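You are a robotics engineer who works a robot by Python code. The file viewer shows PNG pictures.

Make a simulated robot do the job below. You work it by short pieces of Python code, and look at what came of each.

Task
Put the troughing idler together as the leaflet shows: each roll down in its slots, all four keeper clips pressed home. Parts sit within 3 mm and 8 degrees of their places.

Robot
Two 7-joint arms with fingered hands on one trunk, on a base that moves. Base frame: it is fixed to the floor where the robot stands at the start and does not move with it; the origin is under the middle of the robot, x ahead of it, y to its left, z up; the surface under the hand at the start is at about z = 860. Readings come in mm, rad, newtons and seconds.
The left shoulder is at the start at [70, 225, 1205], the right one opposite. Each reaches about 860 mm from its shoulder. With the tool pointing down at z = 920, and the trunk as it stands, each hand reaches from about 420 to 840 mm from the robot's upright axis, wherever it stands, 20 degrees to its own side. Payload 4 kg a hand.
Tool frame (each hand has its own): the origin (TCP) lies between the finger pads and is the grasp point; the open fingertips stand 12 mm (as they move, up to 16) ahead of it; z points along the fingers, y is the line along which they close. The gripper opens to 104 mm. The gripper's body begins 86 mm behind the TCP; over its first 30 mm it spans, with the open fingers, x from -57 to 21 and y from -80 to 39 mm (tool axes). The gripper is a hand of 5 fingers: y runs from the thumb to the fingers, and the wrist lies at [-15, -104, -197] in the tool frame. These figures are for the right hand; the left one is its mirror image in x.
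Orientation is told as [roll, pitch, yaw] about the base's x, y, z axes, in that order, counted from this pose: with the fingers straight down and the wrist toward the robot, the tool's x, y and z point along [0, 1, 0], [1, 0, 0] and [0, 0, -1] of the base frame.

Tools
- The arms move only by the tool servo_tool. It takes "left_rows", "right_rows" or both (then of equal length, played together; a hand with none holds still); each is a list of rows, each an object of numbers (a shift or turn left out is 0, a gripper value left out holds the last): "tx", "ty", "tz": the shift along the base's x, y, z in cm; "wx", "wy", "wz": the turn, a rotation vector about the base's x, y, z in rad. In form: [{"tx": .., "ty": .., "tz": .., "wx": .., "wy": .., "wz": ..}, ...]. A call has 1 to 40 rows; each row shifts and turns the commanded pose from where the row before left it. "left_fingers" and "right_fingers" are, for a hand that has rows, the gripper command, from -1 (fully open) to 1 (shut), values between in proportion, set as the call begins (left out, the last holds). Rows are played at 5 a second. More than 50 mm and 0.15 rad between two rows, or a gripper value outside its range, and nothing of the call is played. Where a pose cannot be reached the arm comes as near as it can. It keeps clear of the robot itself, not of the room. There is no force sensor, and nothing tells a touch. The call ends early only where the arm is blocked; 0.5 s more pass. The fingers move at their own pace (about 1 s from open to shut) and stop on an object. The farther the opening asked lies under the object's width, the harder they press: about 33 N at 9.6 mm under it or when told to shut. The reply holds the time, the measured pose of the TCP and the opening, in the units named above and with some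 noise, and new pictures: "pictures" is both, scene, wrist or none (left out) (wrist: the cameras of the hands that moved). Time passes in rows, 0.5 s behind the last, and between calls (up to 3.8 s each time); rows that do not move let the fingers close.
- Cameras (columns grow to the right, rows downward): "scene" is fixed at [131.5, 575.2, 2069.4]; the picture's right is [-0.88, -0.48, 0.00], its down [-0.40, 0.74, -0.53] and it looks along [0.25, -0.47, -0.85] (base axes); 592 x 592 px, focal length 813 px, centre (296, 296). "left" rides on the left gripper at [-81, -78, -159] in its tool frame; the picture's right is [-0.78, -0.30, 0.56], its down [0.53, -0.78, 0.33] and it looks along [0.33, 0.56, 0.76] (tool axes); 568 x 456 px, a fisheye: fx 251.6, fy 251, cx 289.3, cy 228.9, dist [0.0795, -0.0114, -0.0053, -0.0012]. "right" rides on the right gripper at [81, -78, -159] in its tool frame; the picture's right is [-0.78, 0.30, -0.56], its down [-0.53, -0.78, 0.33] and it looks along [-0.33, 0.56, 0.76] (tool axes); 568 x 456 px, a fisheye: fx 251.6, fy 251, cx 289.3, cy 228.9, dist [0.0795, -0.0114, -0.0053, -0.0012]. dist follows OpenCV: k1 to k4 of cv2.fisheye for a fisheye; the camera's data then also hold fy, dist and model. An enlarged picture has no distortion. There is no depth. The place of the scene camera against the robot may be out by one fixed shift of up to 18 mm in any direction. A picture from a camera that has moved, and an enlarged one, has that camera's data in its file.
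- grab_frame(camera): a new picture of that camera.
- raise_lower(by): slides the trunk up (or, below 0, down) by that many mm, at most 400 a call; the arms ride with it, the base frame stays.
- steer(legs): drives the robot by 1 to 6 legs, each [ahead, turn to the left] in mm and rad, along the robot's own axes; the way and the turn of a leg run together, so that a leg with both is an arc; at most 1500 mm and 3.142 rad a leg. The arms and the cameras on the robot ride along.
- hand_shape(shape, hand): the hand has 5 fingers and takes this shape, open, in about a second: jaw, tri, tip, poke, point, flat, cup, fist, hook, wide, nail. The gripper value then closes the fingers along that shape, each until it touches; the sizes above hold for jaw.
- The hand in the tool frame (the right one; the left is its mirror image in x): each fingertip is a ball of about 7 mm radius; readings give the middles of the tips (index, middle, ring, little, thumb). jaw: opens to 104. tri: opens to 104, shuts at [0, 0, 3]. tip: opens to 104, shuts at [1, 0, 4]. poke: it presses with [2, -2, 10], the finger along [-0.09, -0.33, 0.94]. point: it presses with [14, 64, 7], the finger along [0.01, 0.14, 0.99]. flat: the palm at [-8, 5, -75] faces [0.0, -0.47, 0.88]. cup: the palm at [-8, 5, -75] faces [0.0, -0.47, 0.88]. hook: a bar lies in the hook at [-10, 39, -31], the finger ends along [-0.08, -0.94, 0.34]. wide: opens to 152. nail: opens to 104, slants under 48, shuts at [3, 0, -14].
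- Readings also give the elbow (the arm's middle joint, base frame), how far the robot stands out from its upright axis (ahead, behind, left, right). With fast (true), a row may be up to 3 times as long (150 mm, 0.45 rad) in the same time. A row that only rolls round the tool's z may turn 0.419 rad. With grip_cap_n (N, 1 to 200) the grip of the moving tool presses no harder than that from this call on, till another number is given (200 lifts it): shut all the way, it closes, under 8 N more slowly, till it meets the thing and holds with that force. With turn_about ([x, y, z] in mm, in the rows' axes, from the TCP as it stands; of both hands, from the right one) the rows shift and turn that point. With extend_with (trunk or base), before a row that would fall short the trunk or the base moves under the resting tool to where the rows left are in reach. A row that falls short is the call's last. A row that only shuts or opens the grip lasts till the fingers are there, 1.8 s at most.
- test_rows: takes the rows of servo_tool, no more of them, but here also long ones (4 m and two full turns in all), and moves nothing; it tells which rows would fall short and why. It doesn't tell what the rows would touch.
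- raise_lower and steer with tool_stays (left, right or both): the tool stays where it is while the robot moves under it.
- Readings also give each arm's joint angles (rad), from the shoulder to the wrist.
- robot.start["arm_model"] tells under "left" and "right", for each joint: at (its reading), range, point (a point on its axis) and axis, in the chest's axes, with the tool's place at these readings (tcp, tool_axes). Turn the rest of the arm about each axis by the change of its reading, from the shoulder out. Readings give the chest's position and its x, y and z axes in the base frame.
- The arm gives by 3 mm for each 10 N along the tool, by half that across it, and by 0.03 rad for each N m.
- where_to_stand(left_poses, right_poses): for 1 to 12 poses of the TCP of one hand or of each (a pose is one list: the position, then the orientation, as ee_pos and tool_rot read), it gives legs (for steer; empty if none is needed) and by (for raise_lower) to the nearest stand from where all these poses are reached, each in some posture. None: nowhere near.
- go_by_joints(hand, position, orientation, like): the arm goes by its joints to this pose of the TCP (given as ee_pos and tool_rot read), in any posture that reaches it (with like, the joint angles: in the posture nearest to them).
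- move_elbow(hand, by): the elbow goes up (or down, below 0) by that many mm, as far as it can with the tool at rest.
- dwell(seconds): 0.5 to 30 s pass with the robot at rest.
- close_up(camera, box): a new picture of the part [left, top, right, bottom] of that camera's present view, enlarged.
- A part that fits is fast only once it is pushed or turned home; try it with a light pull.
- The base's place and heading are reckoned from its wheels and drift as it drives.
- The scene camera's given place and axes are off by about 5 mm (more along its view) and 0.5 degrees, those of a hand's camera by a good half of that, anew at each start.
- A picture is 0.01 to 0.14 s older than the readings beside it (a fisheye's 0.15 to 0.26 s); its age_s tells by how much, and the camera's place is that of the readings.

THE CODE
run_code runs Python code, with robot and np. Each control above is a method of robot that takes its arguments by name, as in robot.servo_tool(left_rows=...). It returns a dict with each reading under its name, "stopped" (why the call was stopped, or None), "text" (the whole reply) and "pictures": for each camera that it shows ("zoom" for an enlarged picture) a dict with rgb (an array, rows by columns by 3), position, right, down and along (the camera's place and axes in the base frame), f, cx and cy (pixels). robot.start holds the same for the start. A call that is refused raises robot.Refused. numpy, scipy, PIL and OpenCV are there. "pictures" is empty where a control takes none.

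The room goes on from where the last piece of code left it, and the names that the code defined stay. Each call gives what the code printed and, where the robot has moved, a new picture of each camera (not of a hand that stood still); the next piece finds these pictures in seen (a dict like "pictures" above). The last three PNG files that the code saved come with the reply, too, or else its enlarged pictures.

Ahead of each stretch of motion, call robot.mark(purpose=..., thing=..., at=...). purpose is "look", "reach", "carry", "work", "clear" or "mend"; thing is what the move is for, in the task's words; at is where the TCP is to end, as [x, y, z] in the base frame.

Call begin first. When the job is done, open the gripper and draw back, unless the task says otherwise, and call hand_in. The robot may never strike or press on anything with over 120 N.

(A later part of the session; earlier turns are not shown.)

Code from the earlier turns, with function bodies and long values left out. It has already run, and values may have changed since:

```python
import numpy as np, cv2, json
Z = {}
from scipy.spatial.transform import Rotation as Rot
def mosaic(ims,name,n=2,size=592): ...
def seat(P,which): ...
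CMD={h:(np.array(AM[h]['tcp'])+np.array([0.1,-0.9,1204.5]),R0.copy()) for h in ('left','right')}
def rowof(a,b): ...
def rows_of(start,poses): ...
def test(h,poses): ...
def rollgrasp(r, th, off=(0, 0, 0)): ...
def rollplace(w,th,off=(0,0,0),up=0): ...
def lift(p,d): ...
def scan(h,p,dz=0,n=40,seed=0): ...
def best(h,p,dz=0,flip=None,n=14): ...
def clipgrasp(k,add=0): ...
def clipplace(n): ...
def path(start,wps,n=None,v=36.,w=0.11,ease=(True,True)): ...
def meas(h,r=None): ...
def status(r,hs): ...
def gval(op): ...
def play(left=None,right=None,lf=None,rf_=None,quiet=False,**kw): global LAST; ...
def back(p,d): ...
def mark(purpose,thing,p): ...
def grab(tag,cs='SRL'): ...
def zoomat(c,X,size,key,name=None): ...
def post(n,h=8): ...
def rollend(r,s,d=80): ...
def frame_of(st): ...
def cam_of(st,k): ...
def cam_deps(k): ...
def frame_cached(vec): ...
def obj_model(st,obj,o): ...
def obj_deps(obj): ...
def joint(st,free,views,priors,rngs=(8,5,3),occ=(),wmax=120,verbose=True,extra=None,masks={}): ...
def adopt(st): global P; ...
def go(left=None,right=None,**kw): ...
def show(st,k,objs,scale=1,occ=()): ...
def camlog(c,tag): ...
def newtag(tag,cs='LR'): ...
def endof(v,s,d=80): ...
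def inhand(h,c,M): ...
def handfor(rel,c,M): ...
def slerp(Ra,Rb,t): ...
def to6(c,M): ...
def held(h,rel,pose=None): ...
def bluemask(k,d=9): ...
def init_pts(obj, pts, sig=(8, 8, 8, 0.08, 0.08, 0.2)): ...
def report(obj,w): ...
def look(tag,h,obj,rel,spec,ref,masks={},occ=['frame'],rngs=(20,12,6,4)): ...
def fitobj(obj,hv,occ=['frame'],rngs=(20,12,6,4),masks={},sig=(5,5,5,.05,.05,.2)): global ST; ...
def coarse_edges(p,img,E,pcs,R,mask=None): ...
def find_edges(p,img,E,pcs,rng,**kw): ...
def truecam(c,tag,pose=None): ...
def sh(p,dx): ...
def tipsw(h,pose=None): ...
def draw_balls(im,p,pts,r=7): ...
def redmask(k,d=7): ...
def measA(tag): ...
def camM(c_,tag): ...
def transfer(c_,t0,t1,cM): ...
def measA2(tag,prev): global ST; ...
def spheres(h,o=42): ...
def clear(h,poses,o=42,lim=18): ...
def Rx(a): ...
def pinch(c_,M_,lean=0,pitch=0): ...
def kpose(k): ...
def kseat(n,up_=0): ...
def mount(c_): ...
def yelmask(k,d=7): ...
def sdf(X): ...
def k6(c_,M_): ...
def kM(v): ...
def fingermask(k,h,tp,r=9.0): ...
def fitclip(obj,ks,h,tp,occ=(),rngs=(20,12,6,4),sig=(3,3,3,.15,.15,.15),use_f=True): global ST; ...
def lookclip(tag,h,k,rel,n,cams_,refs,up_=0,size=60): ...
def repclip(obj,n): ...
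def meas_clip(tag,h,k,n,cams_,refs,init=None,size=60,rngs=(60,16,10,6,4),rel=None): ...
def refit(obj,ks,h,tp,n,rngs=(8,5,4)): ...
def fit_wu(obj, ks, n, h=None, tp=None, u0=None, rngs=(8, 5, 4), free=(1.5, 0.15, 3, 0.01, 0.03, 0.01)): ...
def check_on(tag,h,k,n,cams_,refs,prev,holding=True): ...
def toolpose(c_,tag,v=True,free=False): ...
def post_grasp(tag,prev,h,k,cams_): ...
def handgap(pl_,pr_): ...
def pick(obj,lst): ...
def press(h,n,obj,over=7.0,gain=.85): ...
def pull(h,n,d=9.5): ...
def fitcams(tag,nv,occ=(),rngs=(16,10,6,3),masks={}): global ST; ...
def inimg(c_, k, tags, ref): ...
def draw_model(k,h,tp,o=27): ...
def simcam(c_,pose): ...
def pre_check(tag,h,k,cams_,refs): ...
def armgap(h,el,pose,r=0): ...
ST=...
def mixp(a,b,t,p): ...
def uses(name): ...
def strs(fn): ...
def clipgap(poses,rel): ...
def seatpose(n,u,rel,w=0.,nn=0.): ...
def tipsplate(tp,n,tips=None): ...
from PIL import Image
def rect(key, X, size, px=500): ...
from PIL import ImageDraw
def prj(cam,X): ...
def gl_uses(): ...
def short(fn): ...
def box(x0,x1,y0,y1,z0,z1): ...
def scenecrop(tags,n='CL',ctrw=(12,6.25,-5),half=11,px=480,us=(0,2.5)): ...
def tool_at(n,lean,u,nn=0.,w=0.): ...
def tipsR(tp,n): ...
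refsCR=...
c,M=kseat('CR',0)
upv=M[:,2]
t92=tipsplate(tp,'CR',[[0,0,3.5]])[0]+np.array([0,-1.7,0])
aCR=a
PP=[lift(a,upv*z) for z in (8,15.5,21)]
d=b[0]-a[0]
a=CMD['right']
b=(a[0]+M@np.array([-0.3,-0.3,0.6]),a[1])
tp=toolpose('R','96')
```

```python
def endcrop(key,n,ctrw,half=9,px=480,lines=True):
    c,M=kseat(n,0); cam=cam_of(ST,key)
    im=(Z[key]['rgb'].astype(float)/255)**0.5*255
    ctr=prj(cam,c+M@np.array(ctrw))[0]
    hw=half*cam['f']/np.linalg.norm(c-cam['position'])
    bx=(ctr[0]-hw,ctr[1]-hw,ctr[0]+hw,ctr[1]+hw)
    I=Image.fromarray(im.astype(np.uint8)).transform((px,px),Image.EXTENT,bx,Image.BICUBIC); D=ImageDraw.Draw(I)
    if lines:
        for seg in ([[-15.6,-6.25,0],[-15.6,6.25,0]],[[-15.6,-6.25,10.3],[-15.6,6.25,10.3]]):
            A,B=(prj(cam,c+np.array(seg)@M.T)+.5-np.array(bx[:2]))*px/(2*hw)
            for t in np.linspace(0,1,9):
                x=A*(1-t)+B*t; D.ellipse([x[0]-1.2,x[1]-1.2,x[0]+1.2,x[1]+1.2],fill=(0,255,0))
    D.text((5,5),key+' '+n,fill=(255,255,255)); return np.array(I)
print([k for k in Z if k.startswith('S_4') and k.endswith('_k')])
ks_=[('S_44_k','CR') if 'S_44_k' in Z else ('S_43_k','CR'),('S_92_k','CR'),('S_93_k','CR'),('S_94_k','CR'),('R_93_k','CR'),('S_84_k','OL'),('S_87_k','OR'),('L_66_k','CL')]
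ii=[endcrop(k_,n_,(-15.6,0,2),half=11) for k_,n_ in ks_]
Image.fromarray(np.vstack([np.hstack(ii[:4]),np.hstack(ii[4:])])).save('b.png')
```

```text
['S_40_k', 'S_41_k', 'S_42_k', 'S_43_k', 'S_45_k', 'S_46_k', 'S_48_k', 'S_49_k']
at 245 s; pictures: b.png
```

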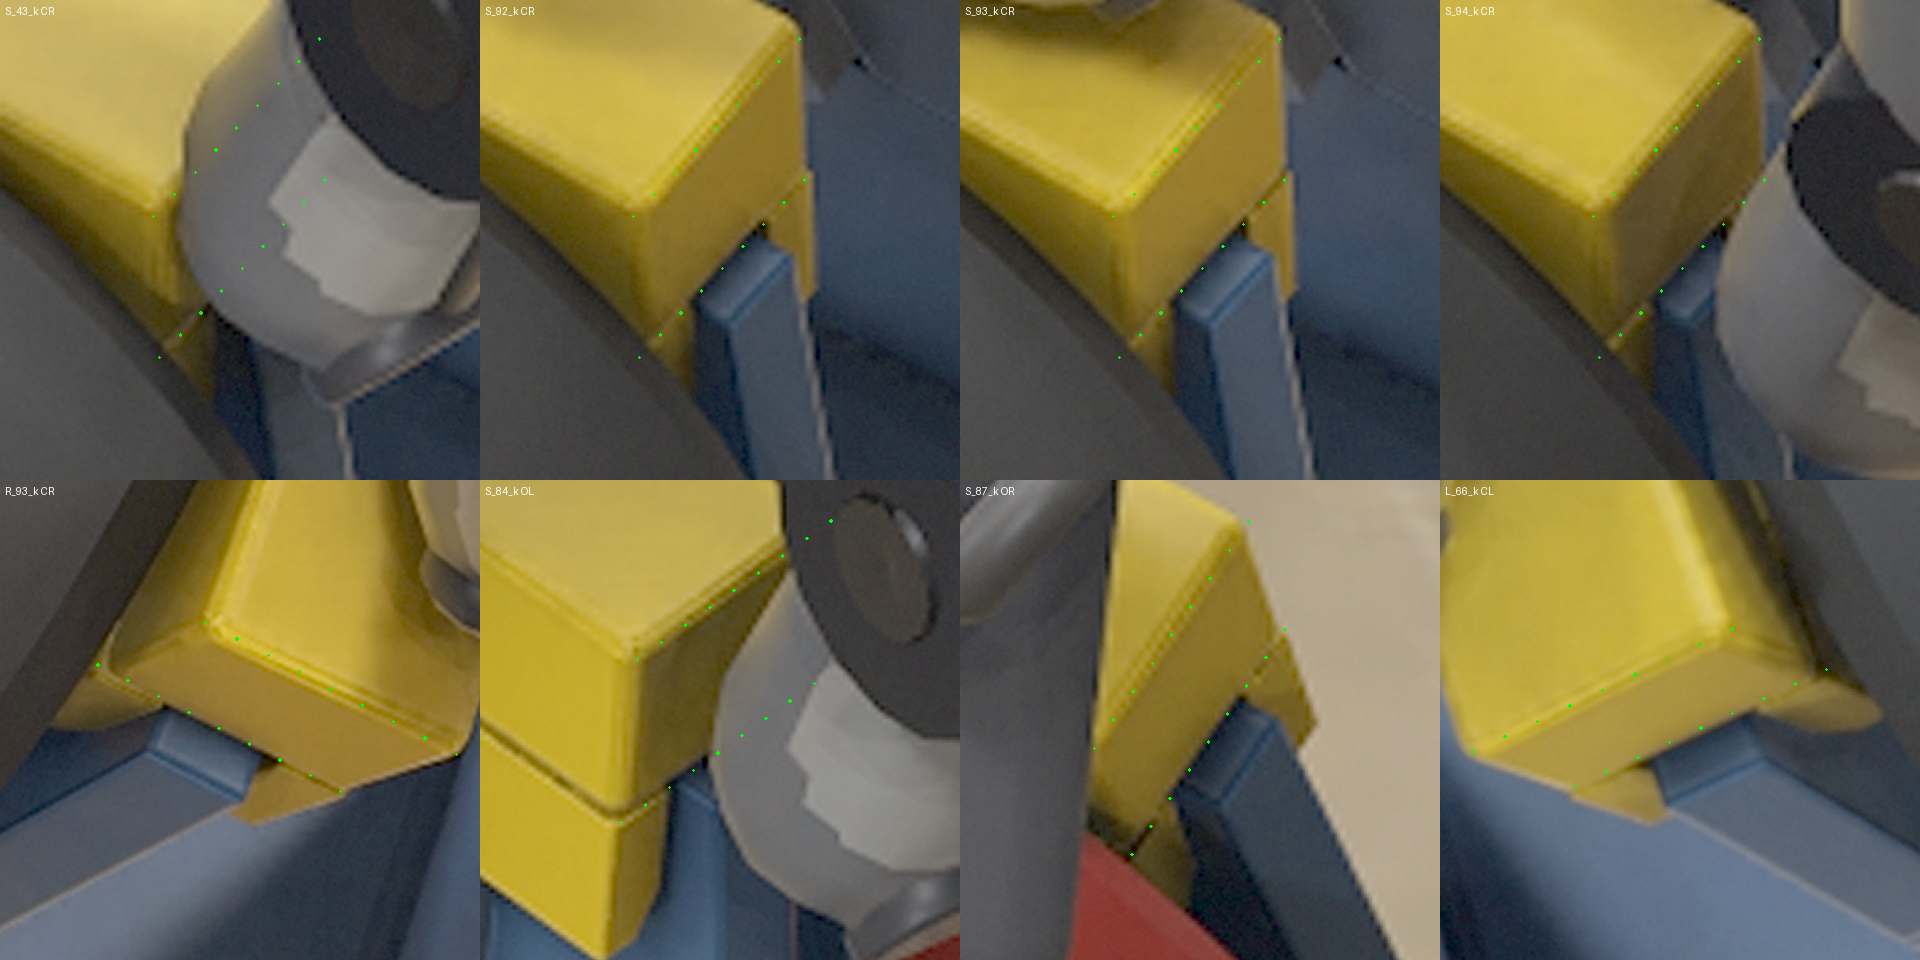

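```python
a=CMD['right']
lo=(a[0]+M@np.array([0.3,0.4,-7.5]),a[1])
mark('mend','keeper clip',lo)
r=go(right=[(a[0]*.5+lo[0]*.5,a[1]),lo,lo])
top=lift(aCR,-upv*4)
mark('mend','keeper clip',top)
r=go(right=[lo,lo,(lo[0]*.5+top[0]*.5,a[1]),top,top],rf_=gval(40))
out=check_on('97','right','k3','CR','RS',refsCR,'home',holding=False)
tp=toolpose('R','97'); print(tipsR(tp,'CR'),tipsplate(tp,'CR',[[0,0,3.5]]))
```

```text
right pos [ 593.4 -155.7  974. ] err [0.352 1.806 6.383] rot err [ 0.003 -0.004 -0.   ] open 25.5 
   q [1.712, 0.805, -1.389, 2.061, -1.981, 1.609, -1.796] elbow [383.1, -448.3, 1099.7] 
   tips [[-0.7, 20.0, 3.6], [-8.3, -1.4, -58.4], [-25.4, -3.8, -65.9], [-36.1, -4.6, -69.6], [0.1, -21.2, 3.2]]
t 245.7 stopped None chest [72.7, -0.8, 1064.0]
right pos [ 593.2 -156.6  990.9] err [0.21  2.33  1.273] rot err [ 0.     0.001 -0.002] open 40.0 
   q [1.745, 0.798, -1.365, 2.039, -1.937, 1.637, -1.819] elbow [381.0, -449.3, 1111.1] 
   tips [[0.0, 27.4, 4.3], [-8.2, -4.0, -48.6], [-24.7, -6.4, -55.7], [-36.2, -8.8, -61.7], [0.2, -29.1, 3.3]]
t 247.7 stopped None chest [73.2, -0.9, 1063.9]
{'R_97_r0:frame': (227, 0.97), 'R_97_r1:frame': (170, 0.7), 'R_97_r2:Cs': (222, 0.43), 'R_97_r3:Cs': (209, 0.7)}
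{'nR97': array([-4.2  , -0.437,  3.513, -0.001,  0.003, -0.002])}
R 97 true tool - cmd (tool axes) [3.221 1.398 2.489] rot [-0.    -0.002  0.001] | meas - cmd [ 2.381 -0.083 -1.191]
{'R_97_k': (165, 0.83), 'S_97_k': (165, 0.68)}
on plate CR : w,n,u [-0.14 -0.01  0.72] rot [-2.2  0.4 -0.1]
R 97 true tool - cmd (tool axes) [3.221 1.398 2.489] rot [-0.    -0.002  0.001] | meas - cmd [ 2.381 -0.083 -1.191]
[[ 29.1   -0.63  19.33]
 [-27.4   -0.38  20.32]] [[ 1.7  -0.62 20.12]]
at 248 s; pictures: scene, right, a.png
```

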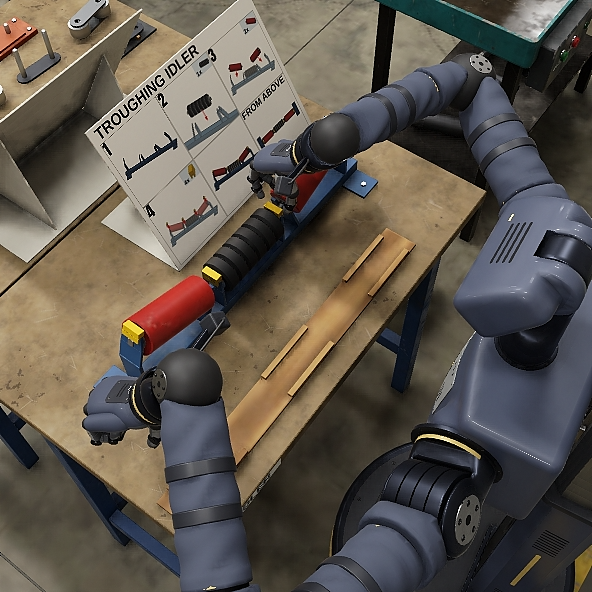

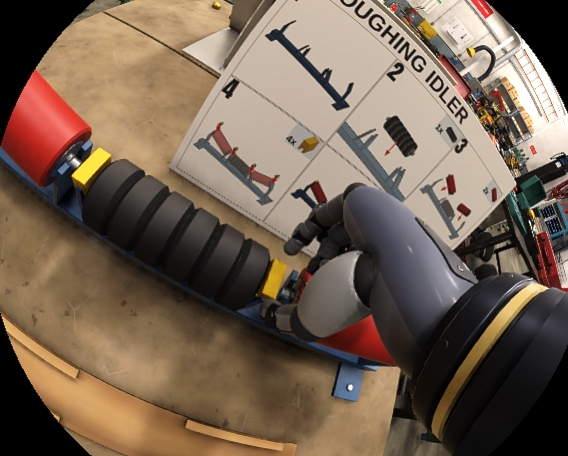

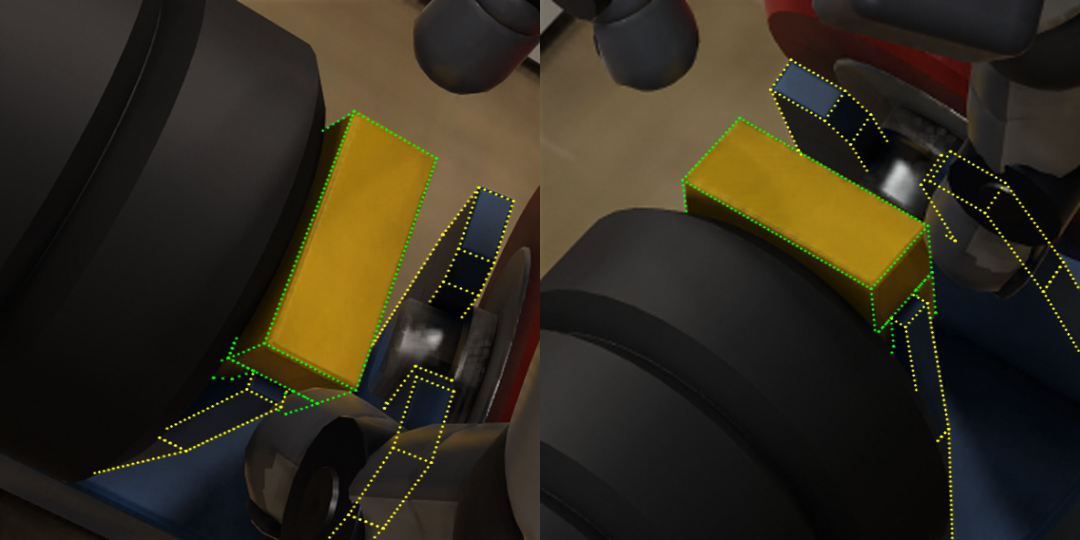

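```python
a=CMD['right']
PP=[a,a]+[lift(aCR,-upv*z) for z in (6,10,14,18.5,23,25.8,25.8,25.8,25.8)]
mark('work','keeper clip',lift(aCR,-upv*9))
r=go(right=PP,rf_=1.0,grip_cap_n=20)
out=check_on('98','right','k3','CR','RS',refsCR,'home',holding=False)
tp=toolpose('R','98'); print(tipsR(tp,'CR'))
ii=[endcrop(k_,'CR',(-15.6,0,2),half=11) for k_ in ('S_93_k','S_97_k','S_98_k')]
Image.fromarray(np.hstack(ii)).save('b.png')
```

```text
right pos [ 591.1 -156.9  985.1] err [-1.89   2.03  17.273] rot err [ 0.008 -0.018 -0.003] open 0.5 
   q [1.726, 0.808, -1.37, 2.054, -1.967, 1.616, -1.806] elbow [380.7, -450.7, 1104.5] 
   tips [[1.4, 3.3, 4.6], [-7.7, -2.1, -58.7], [-24.9, -4.3, -65.8], [-36.7, -4.8, -70.2], [-2.1, -4.6, 2.2]]
t 251.3 stopped None chest [71.2, 1.2, 1063.4]
{'R_98_r0:frame': (237, 0.95), 'R_98_r1:frame': (169, 0.68), 'R_98_r2:Cs': (213, 0.26), 'R_98_r3:Cs': (215, 0.44)}
{'nR98': array([-1.574, -1.65 , -0.002,  0.001,  0.001, -0.002])}
R 98 true tool - cmd (tool axes) [  3.706  -0.238 -18.923] rot [-0.016  0.007  0.003] | meas - cmd [  2.379  -2.129 -17.201]
{'R_98_k': (136, 0.53), 'S_98_k': (131, 0.5)}
on plate CR : w,n,u [-0.28  0.19  0.55] rot [-1.4  0.4 -0.1]
R 98 true tool - cmd (tool axes) [  3.706  -0.238 -18.923] rot [-0.016  0.007  0.003] | meas - cmd [  2.379  -2.129 -17.201]
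[[ 3.44  0.58 18.75]
 [-4.51 -2.99 20.88]]
at 251 s; pictures: scene, right, a.png, b.png
```

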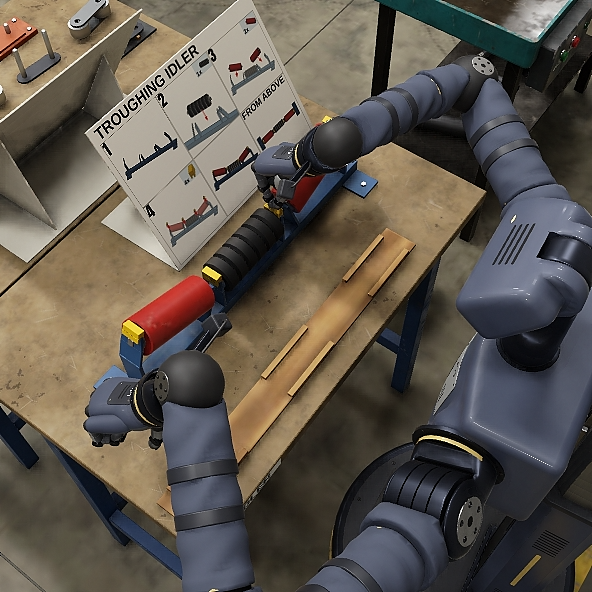

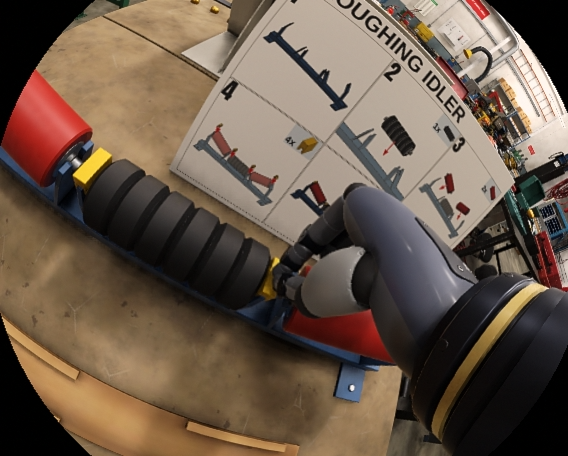

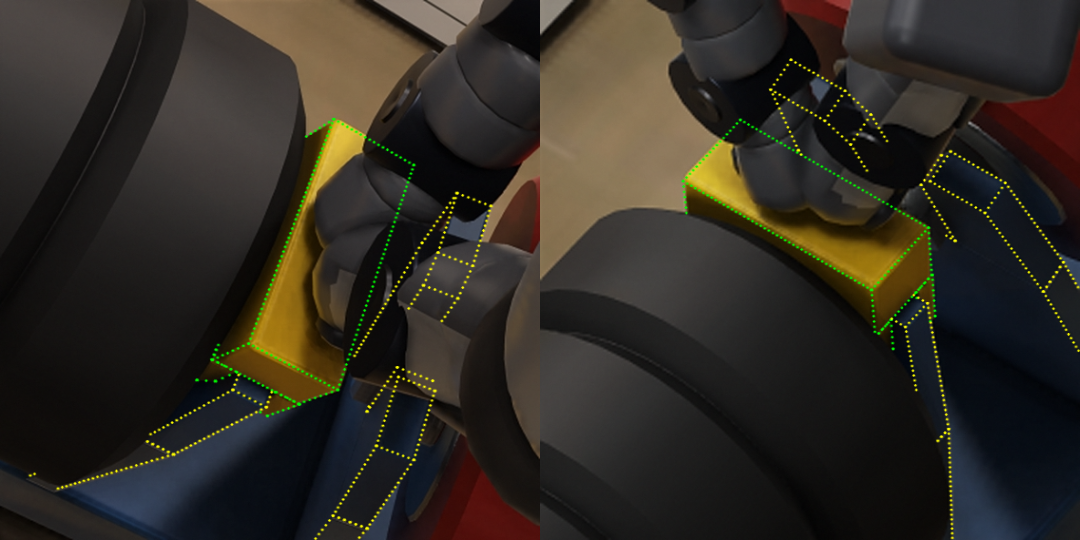

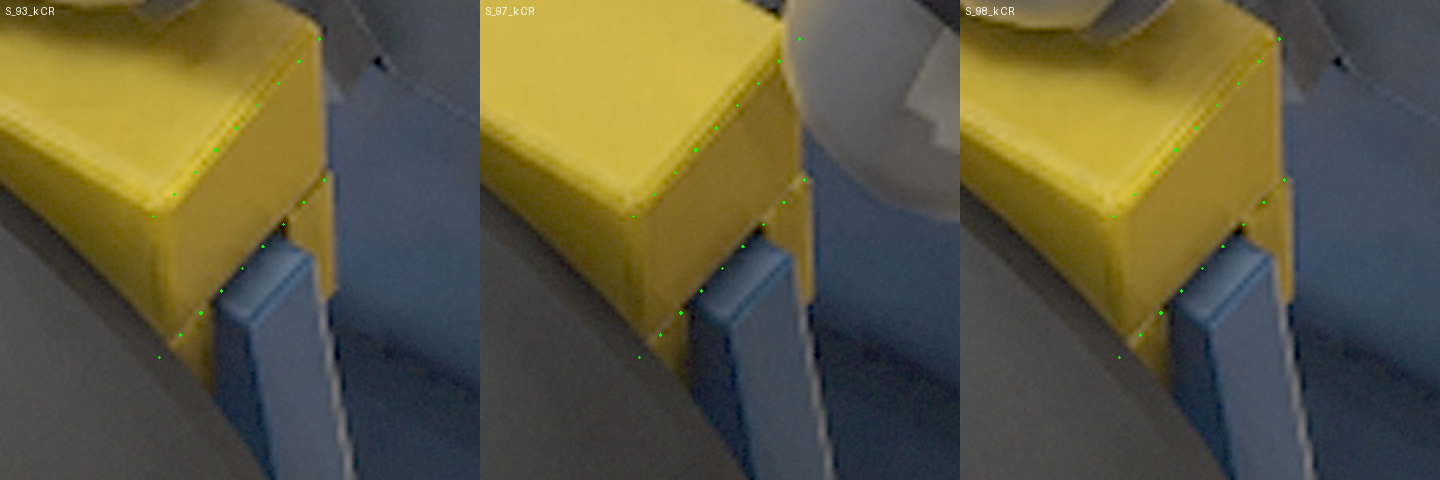

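```python
a=CMD['right']
PP=[lift(a,upv*z) for z in (8,15,19.5)]
mark('work','keeper clip',PP[-1])
r=go(right=PP)
a=CMD['right']; b2=lift(b,-upv*0.8); d=b2[0]-a[0]
mark('reach','keeper clip',b2)
r=go(right=[a,a,a,(a[0]+d*0.35,a[1]),(a[0]+d*0.8,a[1]),b2,b2,b2,b2],rf_=gval(38))
out=check_on('99','right','k3','CR','RS',refsCR,'home',holding=False)
tp=toolpose('R','99'); print(tipsR(tp,'CR'),tipsplate(tp,'CR',[[0,0,3.5]]))
```

```text
right pos [ 592.3 -157.4  990. ] err [-0.69   1.53   2.673] rot err [ 0.     0.003 -0.002] open 0.5 
   q [1.74, 0.798, -1.363, 2.04, -1.941, 1.635, -1.819] elbow [383.5, -450.3, 1109.6] 
   tips [[1.4, 3.3, 4.6], [-7.7, -2.1, -58.7], [-24.9, -4.3, -65.8], [-36.7, -4.8, -70.2], [-2.1, -4.6, 2.2]]
t 252.3 stopped None chest [72.9, -0.7, 1063.6]
right pos [ 593.5 -157.5  973.3] err [0.799 0.365 1.683] rot err [ 0.     0.003 -0.   ] open 38.0 
   q [1.712, 0.805, -1.381, 2.058, -1.974, 1.616, -1.801] elbow [382.8, -450.5, 1102.0] 
   tips [[-0.5, 25.4, 4.1], [-9.1, -3.3, -48.1], [-24.8, -6.6, -55.3], [-35.9, -8.4, -61.7], [0.3, -26.4, 3.6]]
t 255.1 stopped None chest [73.1, -0.7, 1063.8]
{'R_99_r0:frame': (216, 0.62), 'R_99_r1:frame': (162, 0.62), 'R_99_r2:Cs': (212, 0.39), 'R_99_r3:Cs': (227, 0.37)}
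{'nR99': array([-0.278, -1.051, -1.269, -0.   ,  0.003, -0.001])}
R 99 true tool - cmd (tool axes) [ 2.779  0.559 -3.356] rot [-0.001 -0.003  0.001] | meas - cmd [ 0.521  0.747 -1.666]
{'R_99_k': (165, 0.55), 'S_99_k': (124, 0.66)}
on plate CR : w,n,u [-0.51  0.33  1.2 ] rot [-2.2  0.4 -0.3]
R 99 true tool - cmd (tool axes) [ 2.779  0.559 -3.356] rot [-0.001 -0.003  0.001] | meas - cmd [ 0.521  0.747 -1.666]
[[ 25.84  -0.77   7.34]
 [-25.96   0.09   7.84]] [[ 0.44 -0.25  7.94]]
at 255 s; pictures: scene, right, a.png
```

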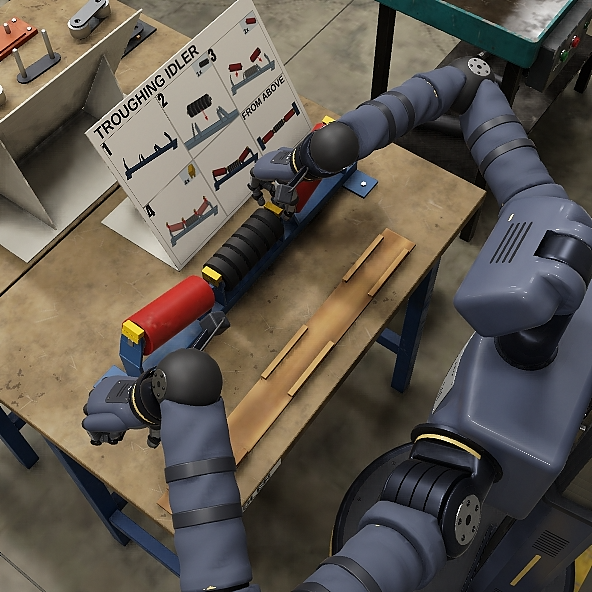

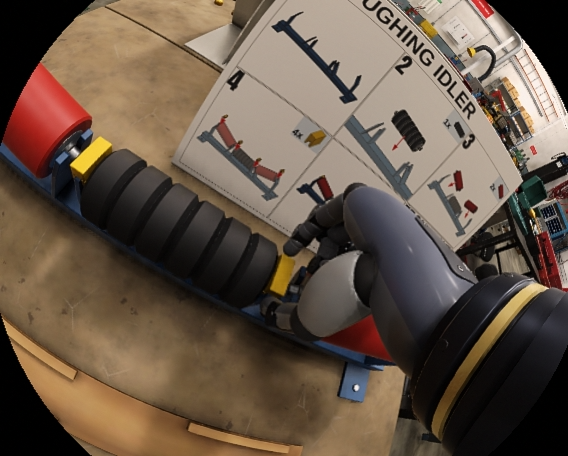

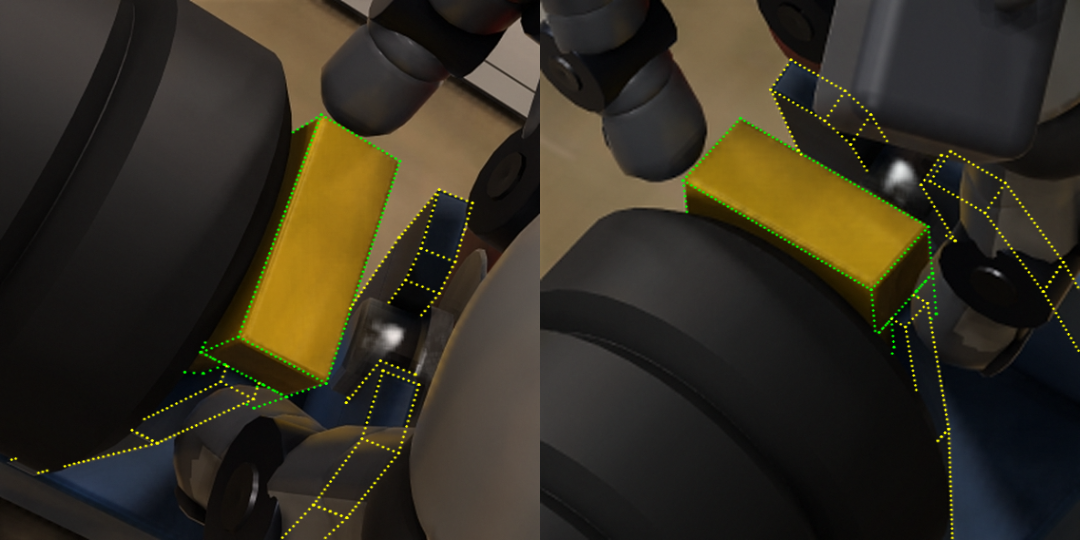

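```python
mark('work','keeper clip',lift(b2,upv*1.5))
r=go(right=[b2]*5,rf_=1.0,grip_cap_n=12)
out=check_on('100','right','k3','CR','RS',refsCR,'home',holding=True)
tp=toolpose('R','100'); print(tipsR(tp,'CR'),tipsplate(tp,'CR',[[0,0,3.5]]))
```

```text
right pos [ 593.8 -157.5  973.1] err [1.099 0.365 1.483] rot err [ 0.     0.002 -0.   ] open 25.3 
   q [1.71, 0.805, -1.381, 2.059, -1.976, 1.616, -1.801] elbow [382.8, -450.5, 1102.0] 
   tips [[-0.5, 20.0, 3.9], [-8.9, -2.7, -57.5], [-24.6, -5.9, -64.5], [-36.3, -7.7, -69.2], [-0.3, -21.7, 3.1]]
t 257.1 stopped None chest [73.2, -0.7, 1063.8]
{'R_100_r0:frame': (196, 0.63), 'R_100_r1:frame': (162, 0.6), 'R_100_r2:Cs': (209, 0.38), 'R_100_r3:Cs': (231, 0.28)}
{'nR100': array([-0.029, -0.927, -1.157, -0.   ,  0.002,  0.   ])}
R 100 true tool - cmd (tool axes) [ 2.818  0.911 -3.013] rot [-0.001 -0.002  0.001] | meas - cmd [ 0.552  1.045 -1.465]
{'R_100_k': (66, 0.68), 'S_100_k': (61, 0.48)}
on plate CR : w,n,u [-0.49  0.25  0.87] rot [-1.8 -0.2 -0.1]
R 100 true tool - cmd (tool axes) [ 2.818  0.911 -3.013] rot [-0.001 -0.002  0.001] | meas - cmd [ 0.552  1.045 -1.465]
[[ 20.79  -0.7    7.2 ]
 [-20.91  -0.48   7.96]] [[ 0.79 -0.19  7.6 ]]
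at 257 s; pictures: scene, right, a.png
```

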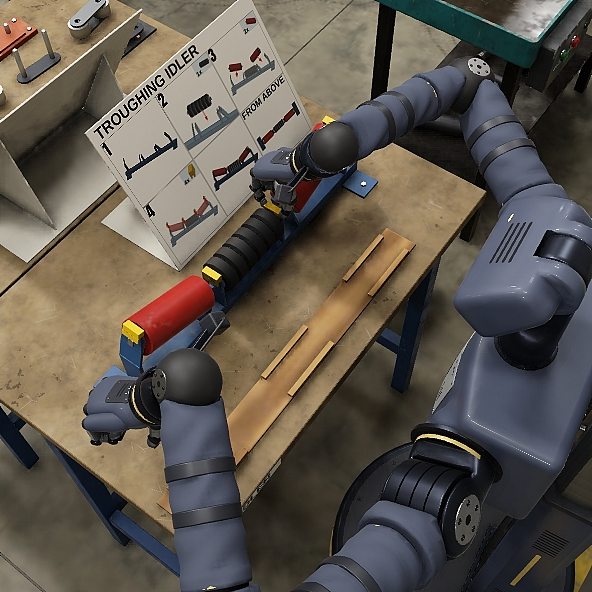

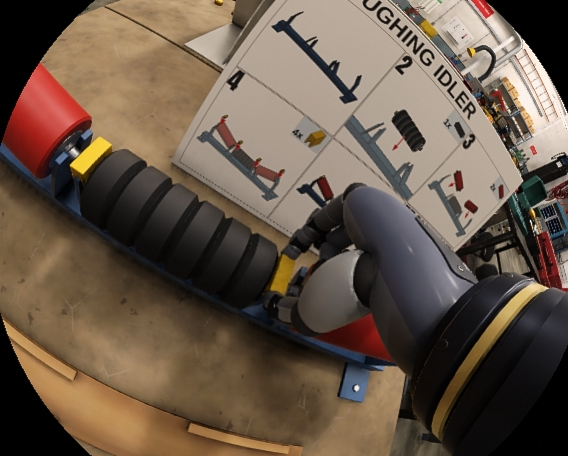

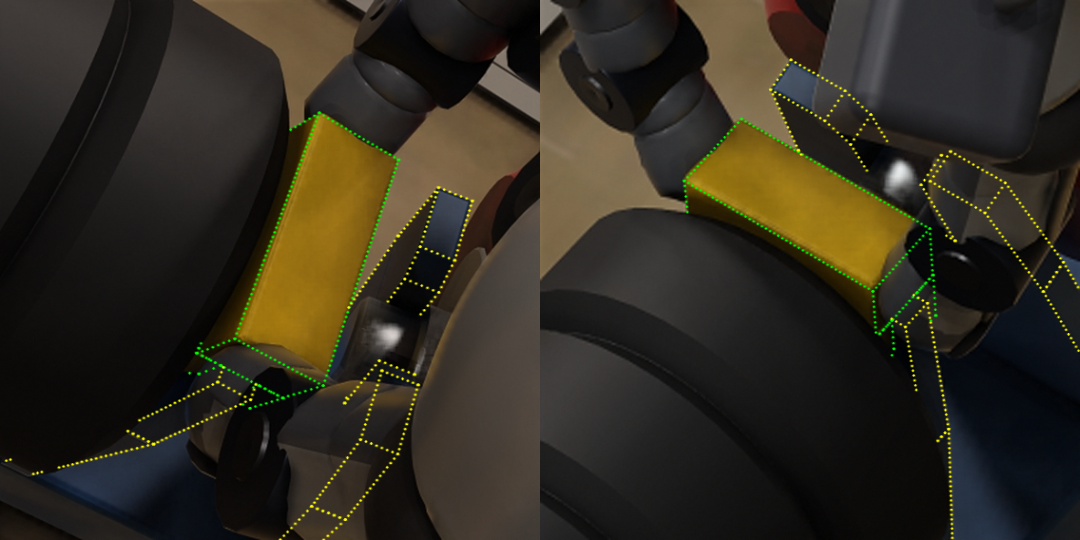

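```python
r=go(right=[lift(b2,upv*z) for z in (0.9,1.7,1.7,1.7,1.7)])
out=check_on('101','right','k3','CR','RS',refsCR,'home',holding=True)
tp=toolpose('R','101'); print(tipsR(tp,'CR'),tipsplate(tp,'CR',[[0,0,3.5]]))
ii=[endcrop(k_,'CR',(6,6,8),half=13,lines=False) for k_ in ('S_98_k','S_100_k','S_101_k')]
for im_ in ii: im_[::40,:]=(im_[::40,:]*0.6).astype(np.uint8)
Image.fromarray(np.hstack(ii)).save('b.png')
```

```text
right pos [ 593.6 -157.6  973.5] err [0.899 0.265 0.183] rot err [ 0.     0.002 -0.   ] open 25.2 
   q [1.712, 0.805, -1.381, 2.059, -1.974, 1.616, -1.801] elbow [382.8, -450.5, 1102.0] 
   tips [[-0.5, 20.0, 3.9], [-9.0, -2.0, -58.4], [-25.1, -3.5, -66.4], [-36.8, -5.3, -71.3], [-0.3, -21.7, 3.1]]
t 258.2 stopped None chest [73.7, -0.2, 1063.7]
{'R_101_r0:frame': (204, 0.76), 'R_101_r1:frame': (163, 0.66), 'R_101_r2:Cs': (208, 0.41), 'R_101_r3:Cs': (225, 0.3)}
{'nR101': array([-0.293, -0.963, -1.149, -0.   ,  0.002, -0.   ])}
R 101 true tool - cmd (tool axes) [ 2.704  0.767 -1.711] rot [-0.001 -0.003  0.001] | meas - cmd [ 0.382  0.859 -0.17 ]
{'R_101_k': (69, 0.71), 'S_101_k': (60, 0.7)}
on plate CR : w,n,u [-0.36  0.21  0.58] rot [-1.2 -0.3 -0.2]
R 101 true tool - cmd (tool axes) [ 2.704  0.767 -1.711] rot [-0.001 -0.003  0.001] | meas - cmd [ 0.382  0.859 -0.17 ]
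[[ 20.65  -0.77   7.59]
 [-21.05  -0.56   8.37]] [[ 0.65 -0.27  7.99]]
at 258 s; pictures: scene, a.png, b.png
```

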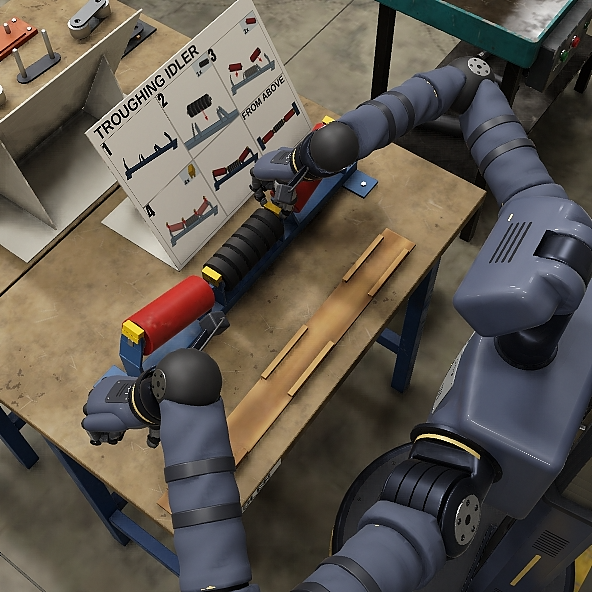

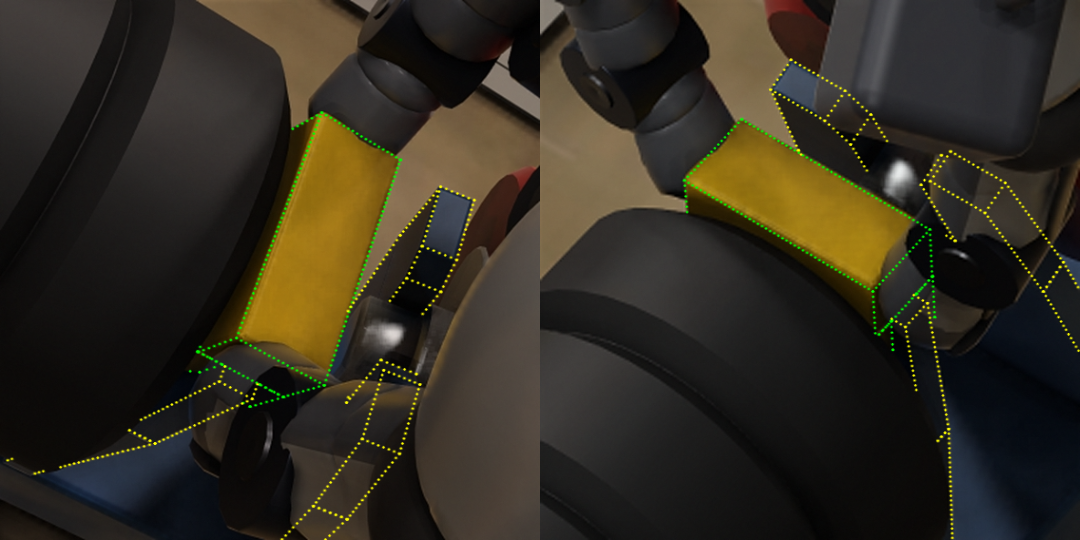

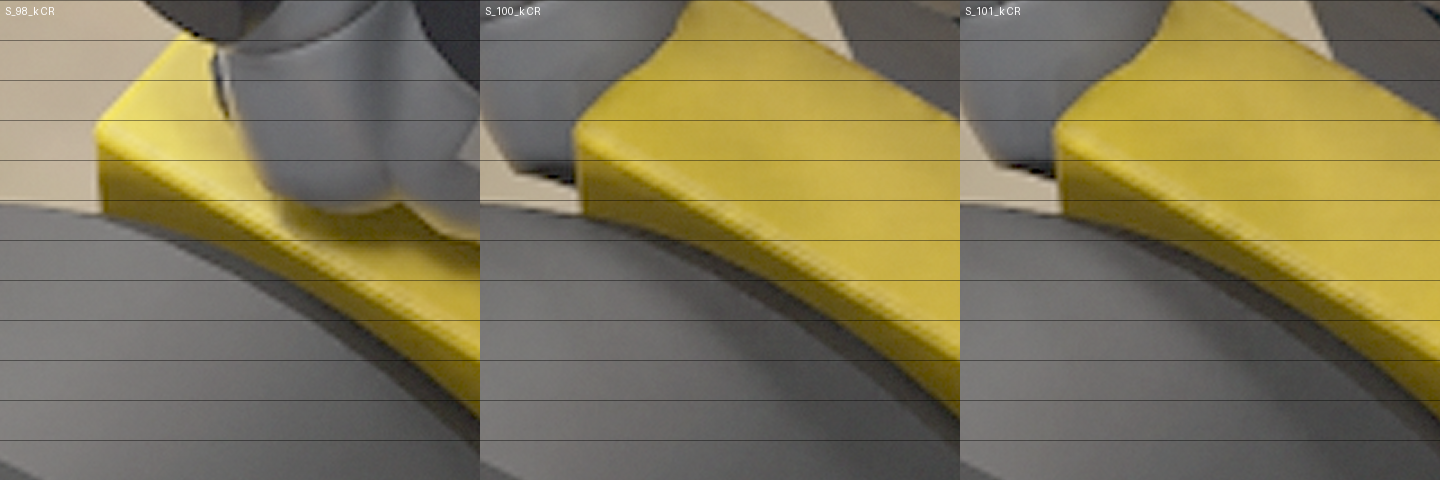

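```python
a=CMD['right']
parkR=(np.array([480.,-270,1085]),Rot.from_rotvec([0,0,-0.1]).as_matrix()@a[1])
mark('clear','keeper clip',parkR)
up1=lift(a,45)
PR=[lift(a,-1.2),lift(a,-1),lift(a,8),lift(a,26)]+path(lift(a,26),[mixp(a,parkR,0.1,[580,-162,1040]),mixp(a,parkR,0.55,[530,-210,1075]),parkR],ease=(False,True))
print(clear('right',PR[4:],46,lim=25))
r=go(right=PR+[parkR],rf_=gval(46))
```

```text
{}
right pos [ 479.5 -270.9 1087.5] err [-0.5 -0.9  2.5] rot err [-0.002 -0.004 -0.   ] open 44.5 
   q [1.943, 1.152, -1.122, 2.222, -1.592, 1.888, -1.908] elbow [279.3, -518.8, 1127.7] 
   tips [[-0.4, 31.3, 4.7], [-8.6, -4.2, -47.0], [-25.1, -7.4, -54.0], [-35.6, -8.3, -62.5], [0.0, -30.2, 3.1]]
t 261.1 stopped None chest [73.7, -0.0, 1063.6]
at 261 s; pictures: scene, right
```

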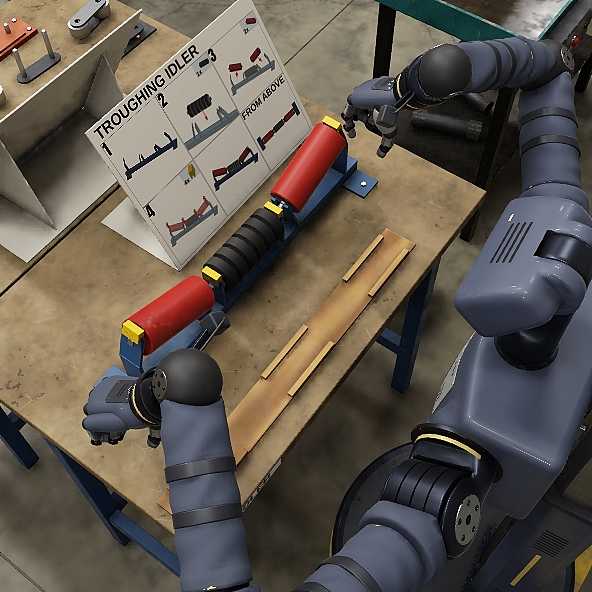

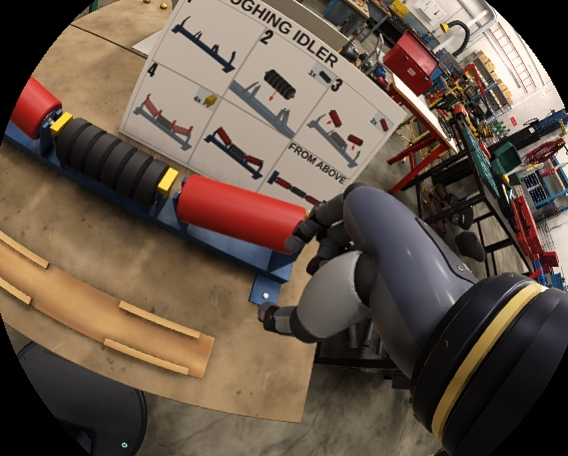

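```python
grab('102','SRL'); newtag('102','LR')
ims_=[]
for k_,n_ in (('k1','OL'),('k2','CL'),('k3','CR'),('k4','OR')):
    ST[k_+'_fin']=k6(*kseat(n_,0.3))
    zoomat('S',kseat(n_,0)[0],70,f'S_102_{k_}')
    ims_.append(show(ST,f'S_102_{k_}',[k_+'_fin']))
    try: fit_wu(k_+'_fin',[f'S_102_{k_}'],n_)
    except Exception as e: print(k_,repr(e))
mosaic(ims_,'a',n=4,size=480)
ims_=[]
for ro,w_ in (('Bs','L'),('Cs','C'),('As','R')):
    hv=[]
    for sg in (1,-1):
        key=f'S_102_{ro}{sg}'; zoomat('S',endof(ST[ro],sg,50),120,key); hv.append((key,ro+'f'))
    ST[ro+'f']=ST[ro].copy()
    ims_+= [show(ST,k_,[ro]) for k_,_ in hv]
mosaic(ims_,'b',n=3,size=520)
s0=robot.start['pictures']['scene']['rgb']; s1=Z['S_102_full']['rgb']
Image.fromarray(np.hstack([s0,s1])).resize((1776,888),Image.BICUBIC).save('c.png')
```

```text
{'S_102_k1': (239, 0.7)}
on plate OL : w,n,u [0.05 0.01 0.32] rot [ 0.2 -0.8 -0.3]
{'S_102_k2': (238, 0.52)}
on plate CL : w,n,u [-0.   0.   0.5] rot [ 0.3 -0.   0.2]
{'S_102_k3': (134, 0.67)}
on plate CR : w,n,u [-0.09  0.    0.56] rot [-0.8  0.1  0.1]
{'S_102_k4': (140, 0.41)}
on plate OR : w,n,u [0.02 0.   0.47] rot [-0.2 -0.2 -0.6]
at 261 s; pictures: a.png, b.png, c.png
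```

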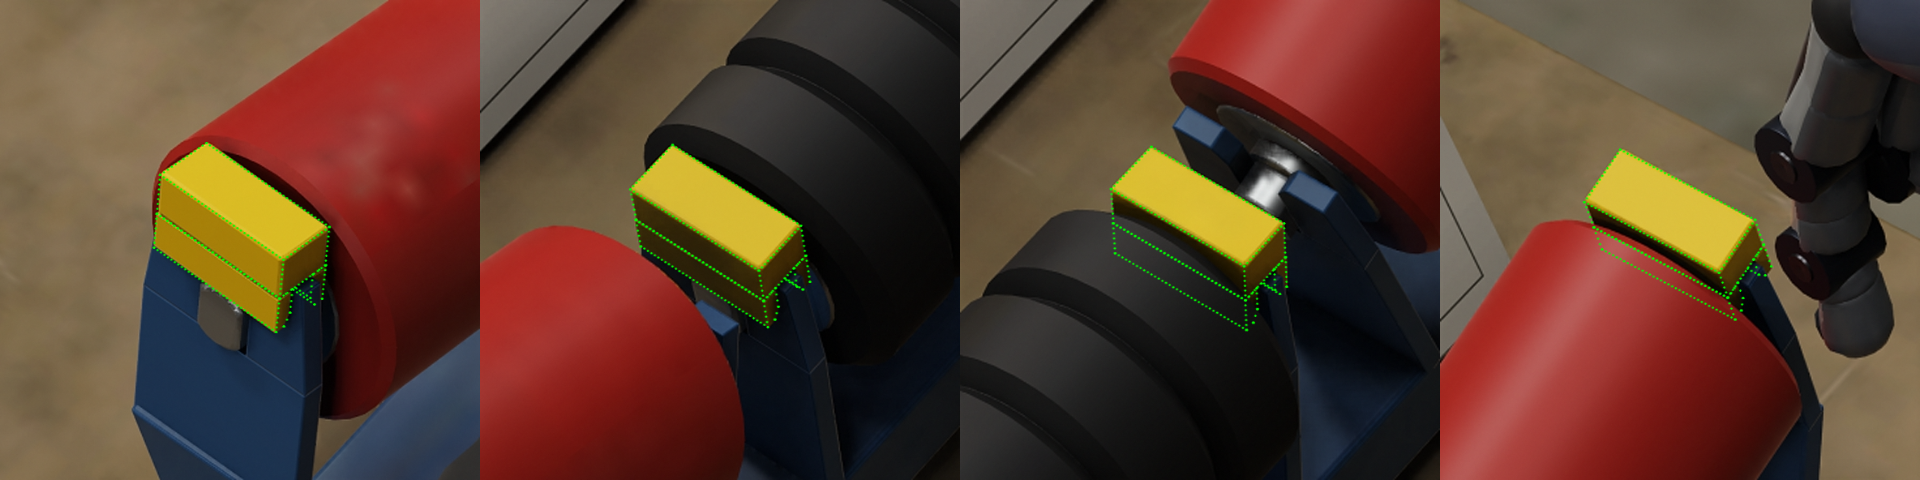

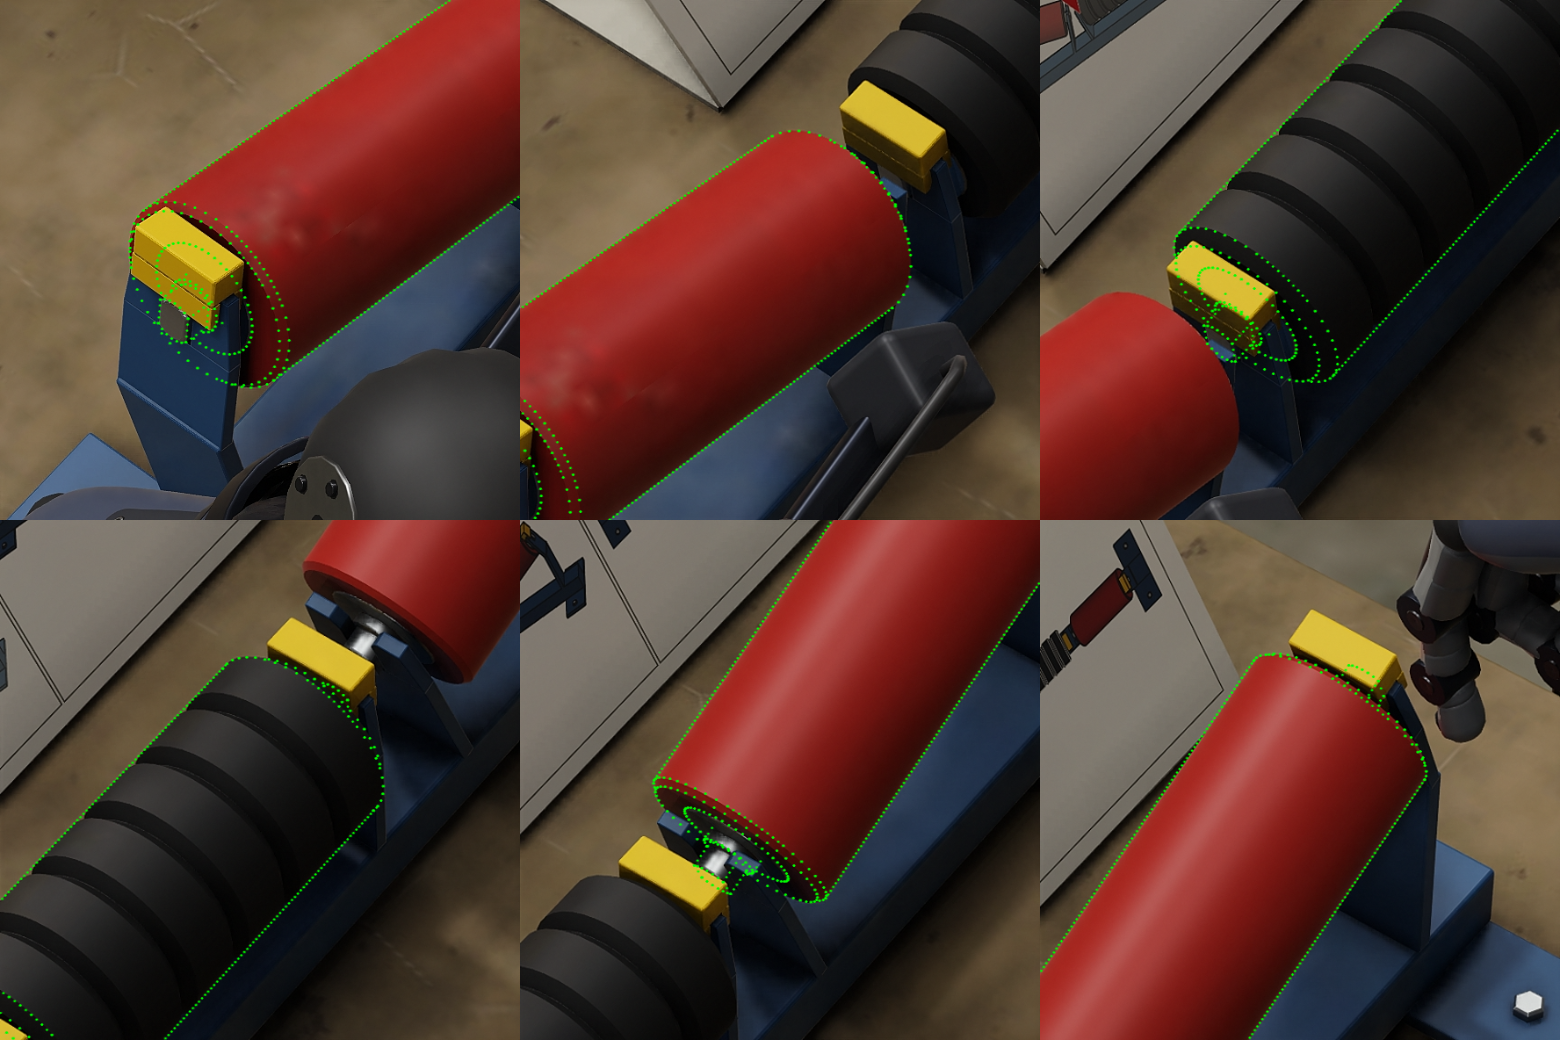

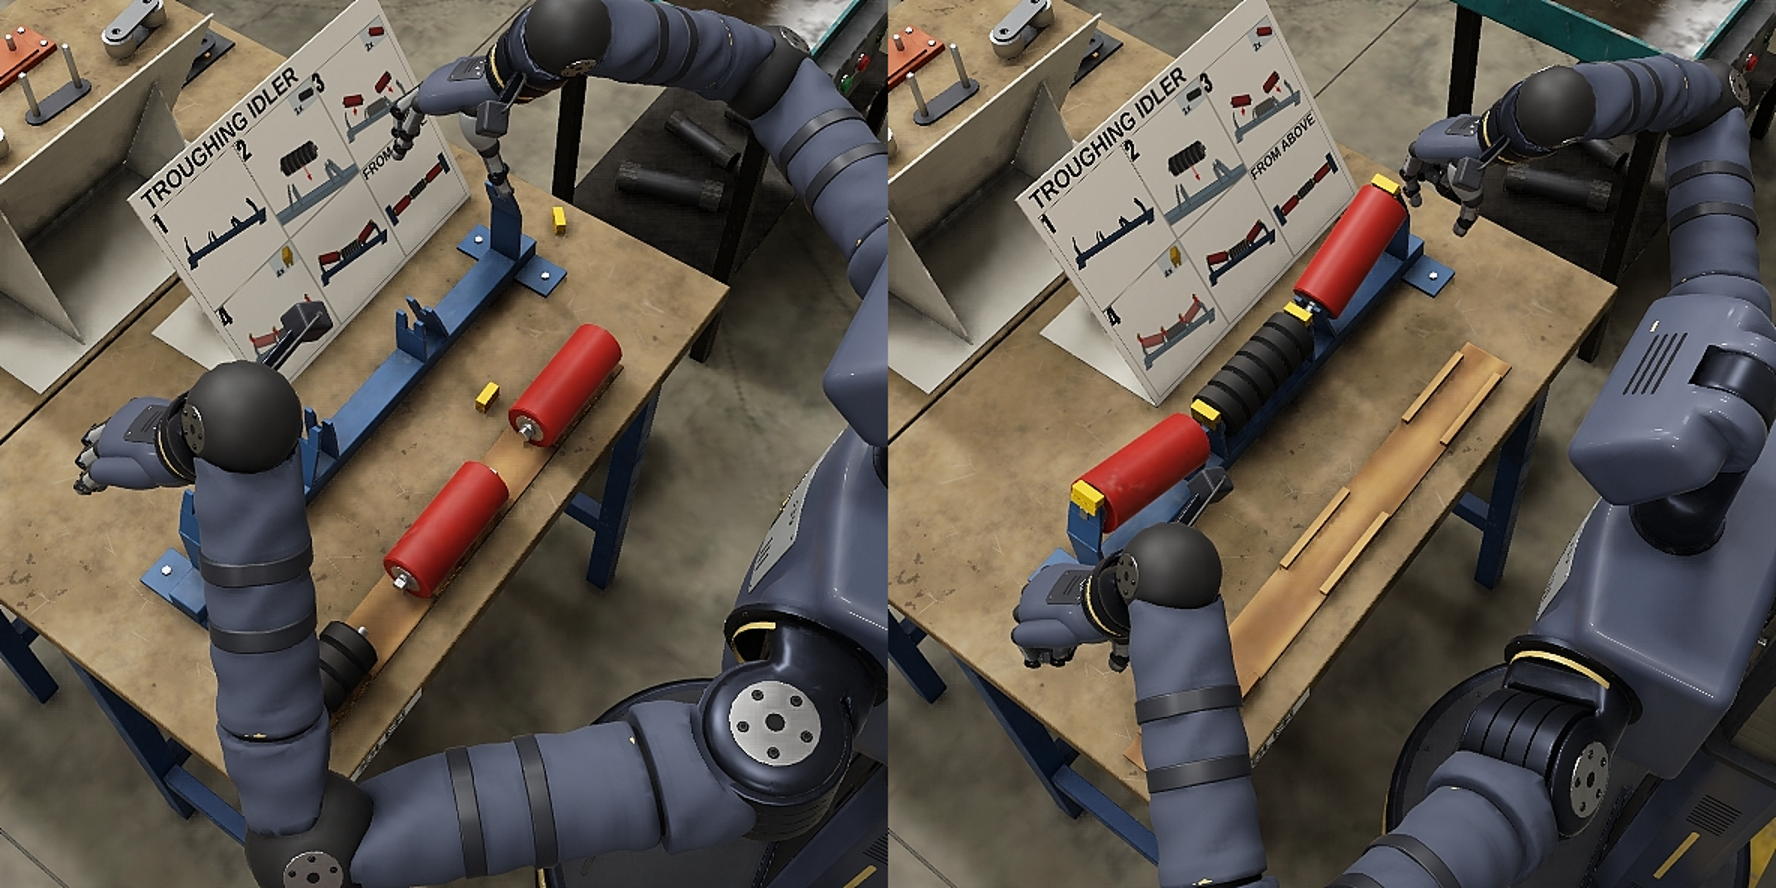

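Request:
hand_in()

```text
Handed in.
```

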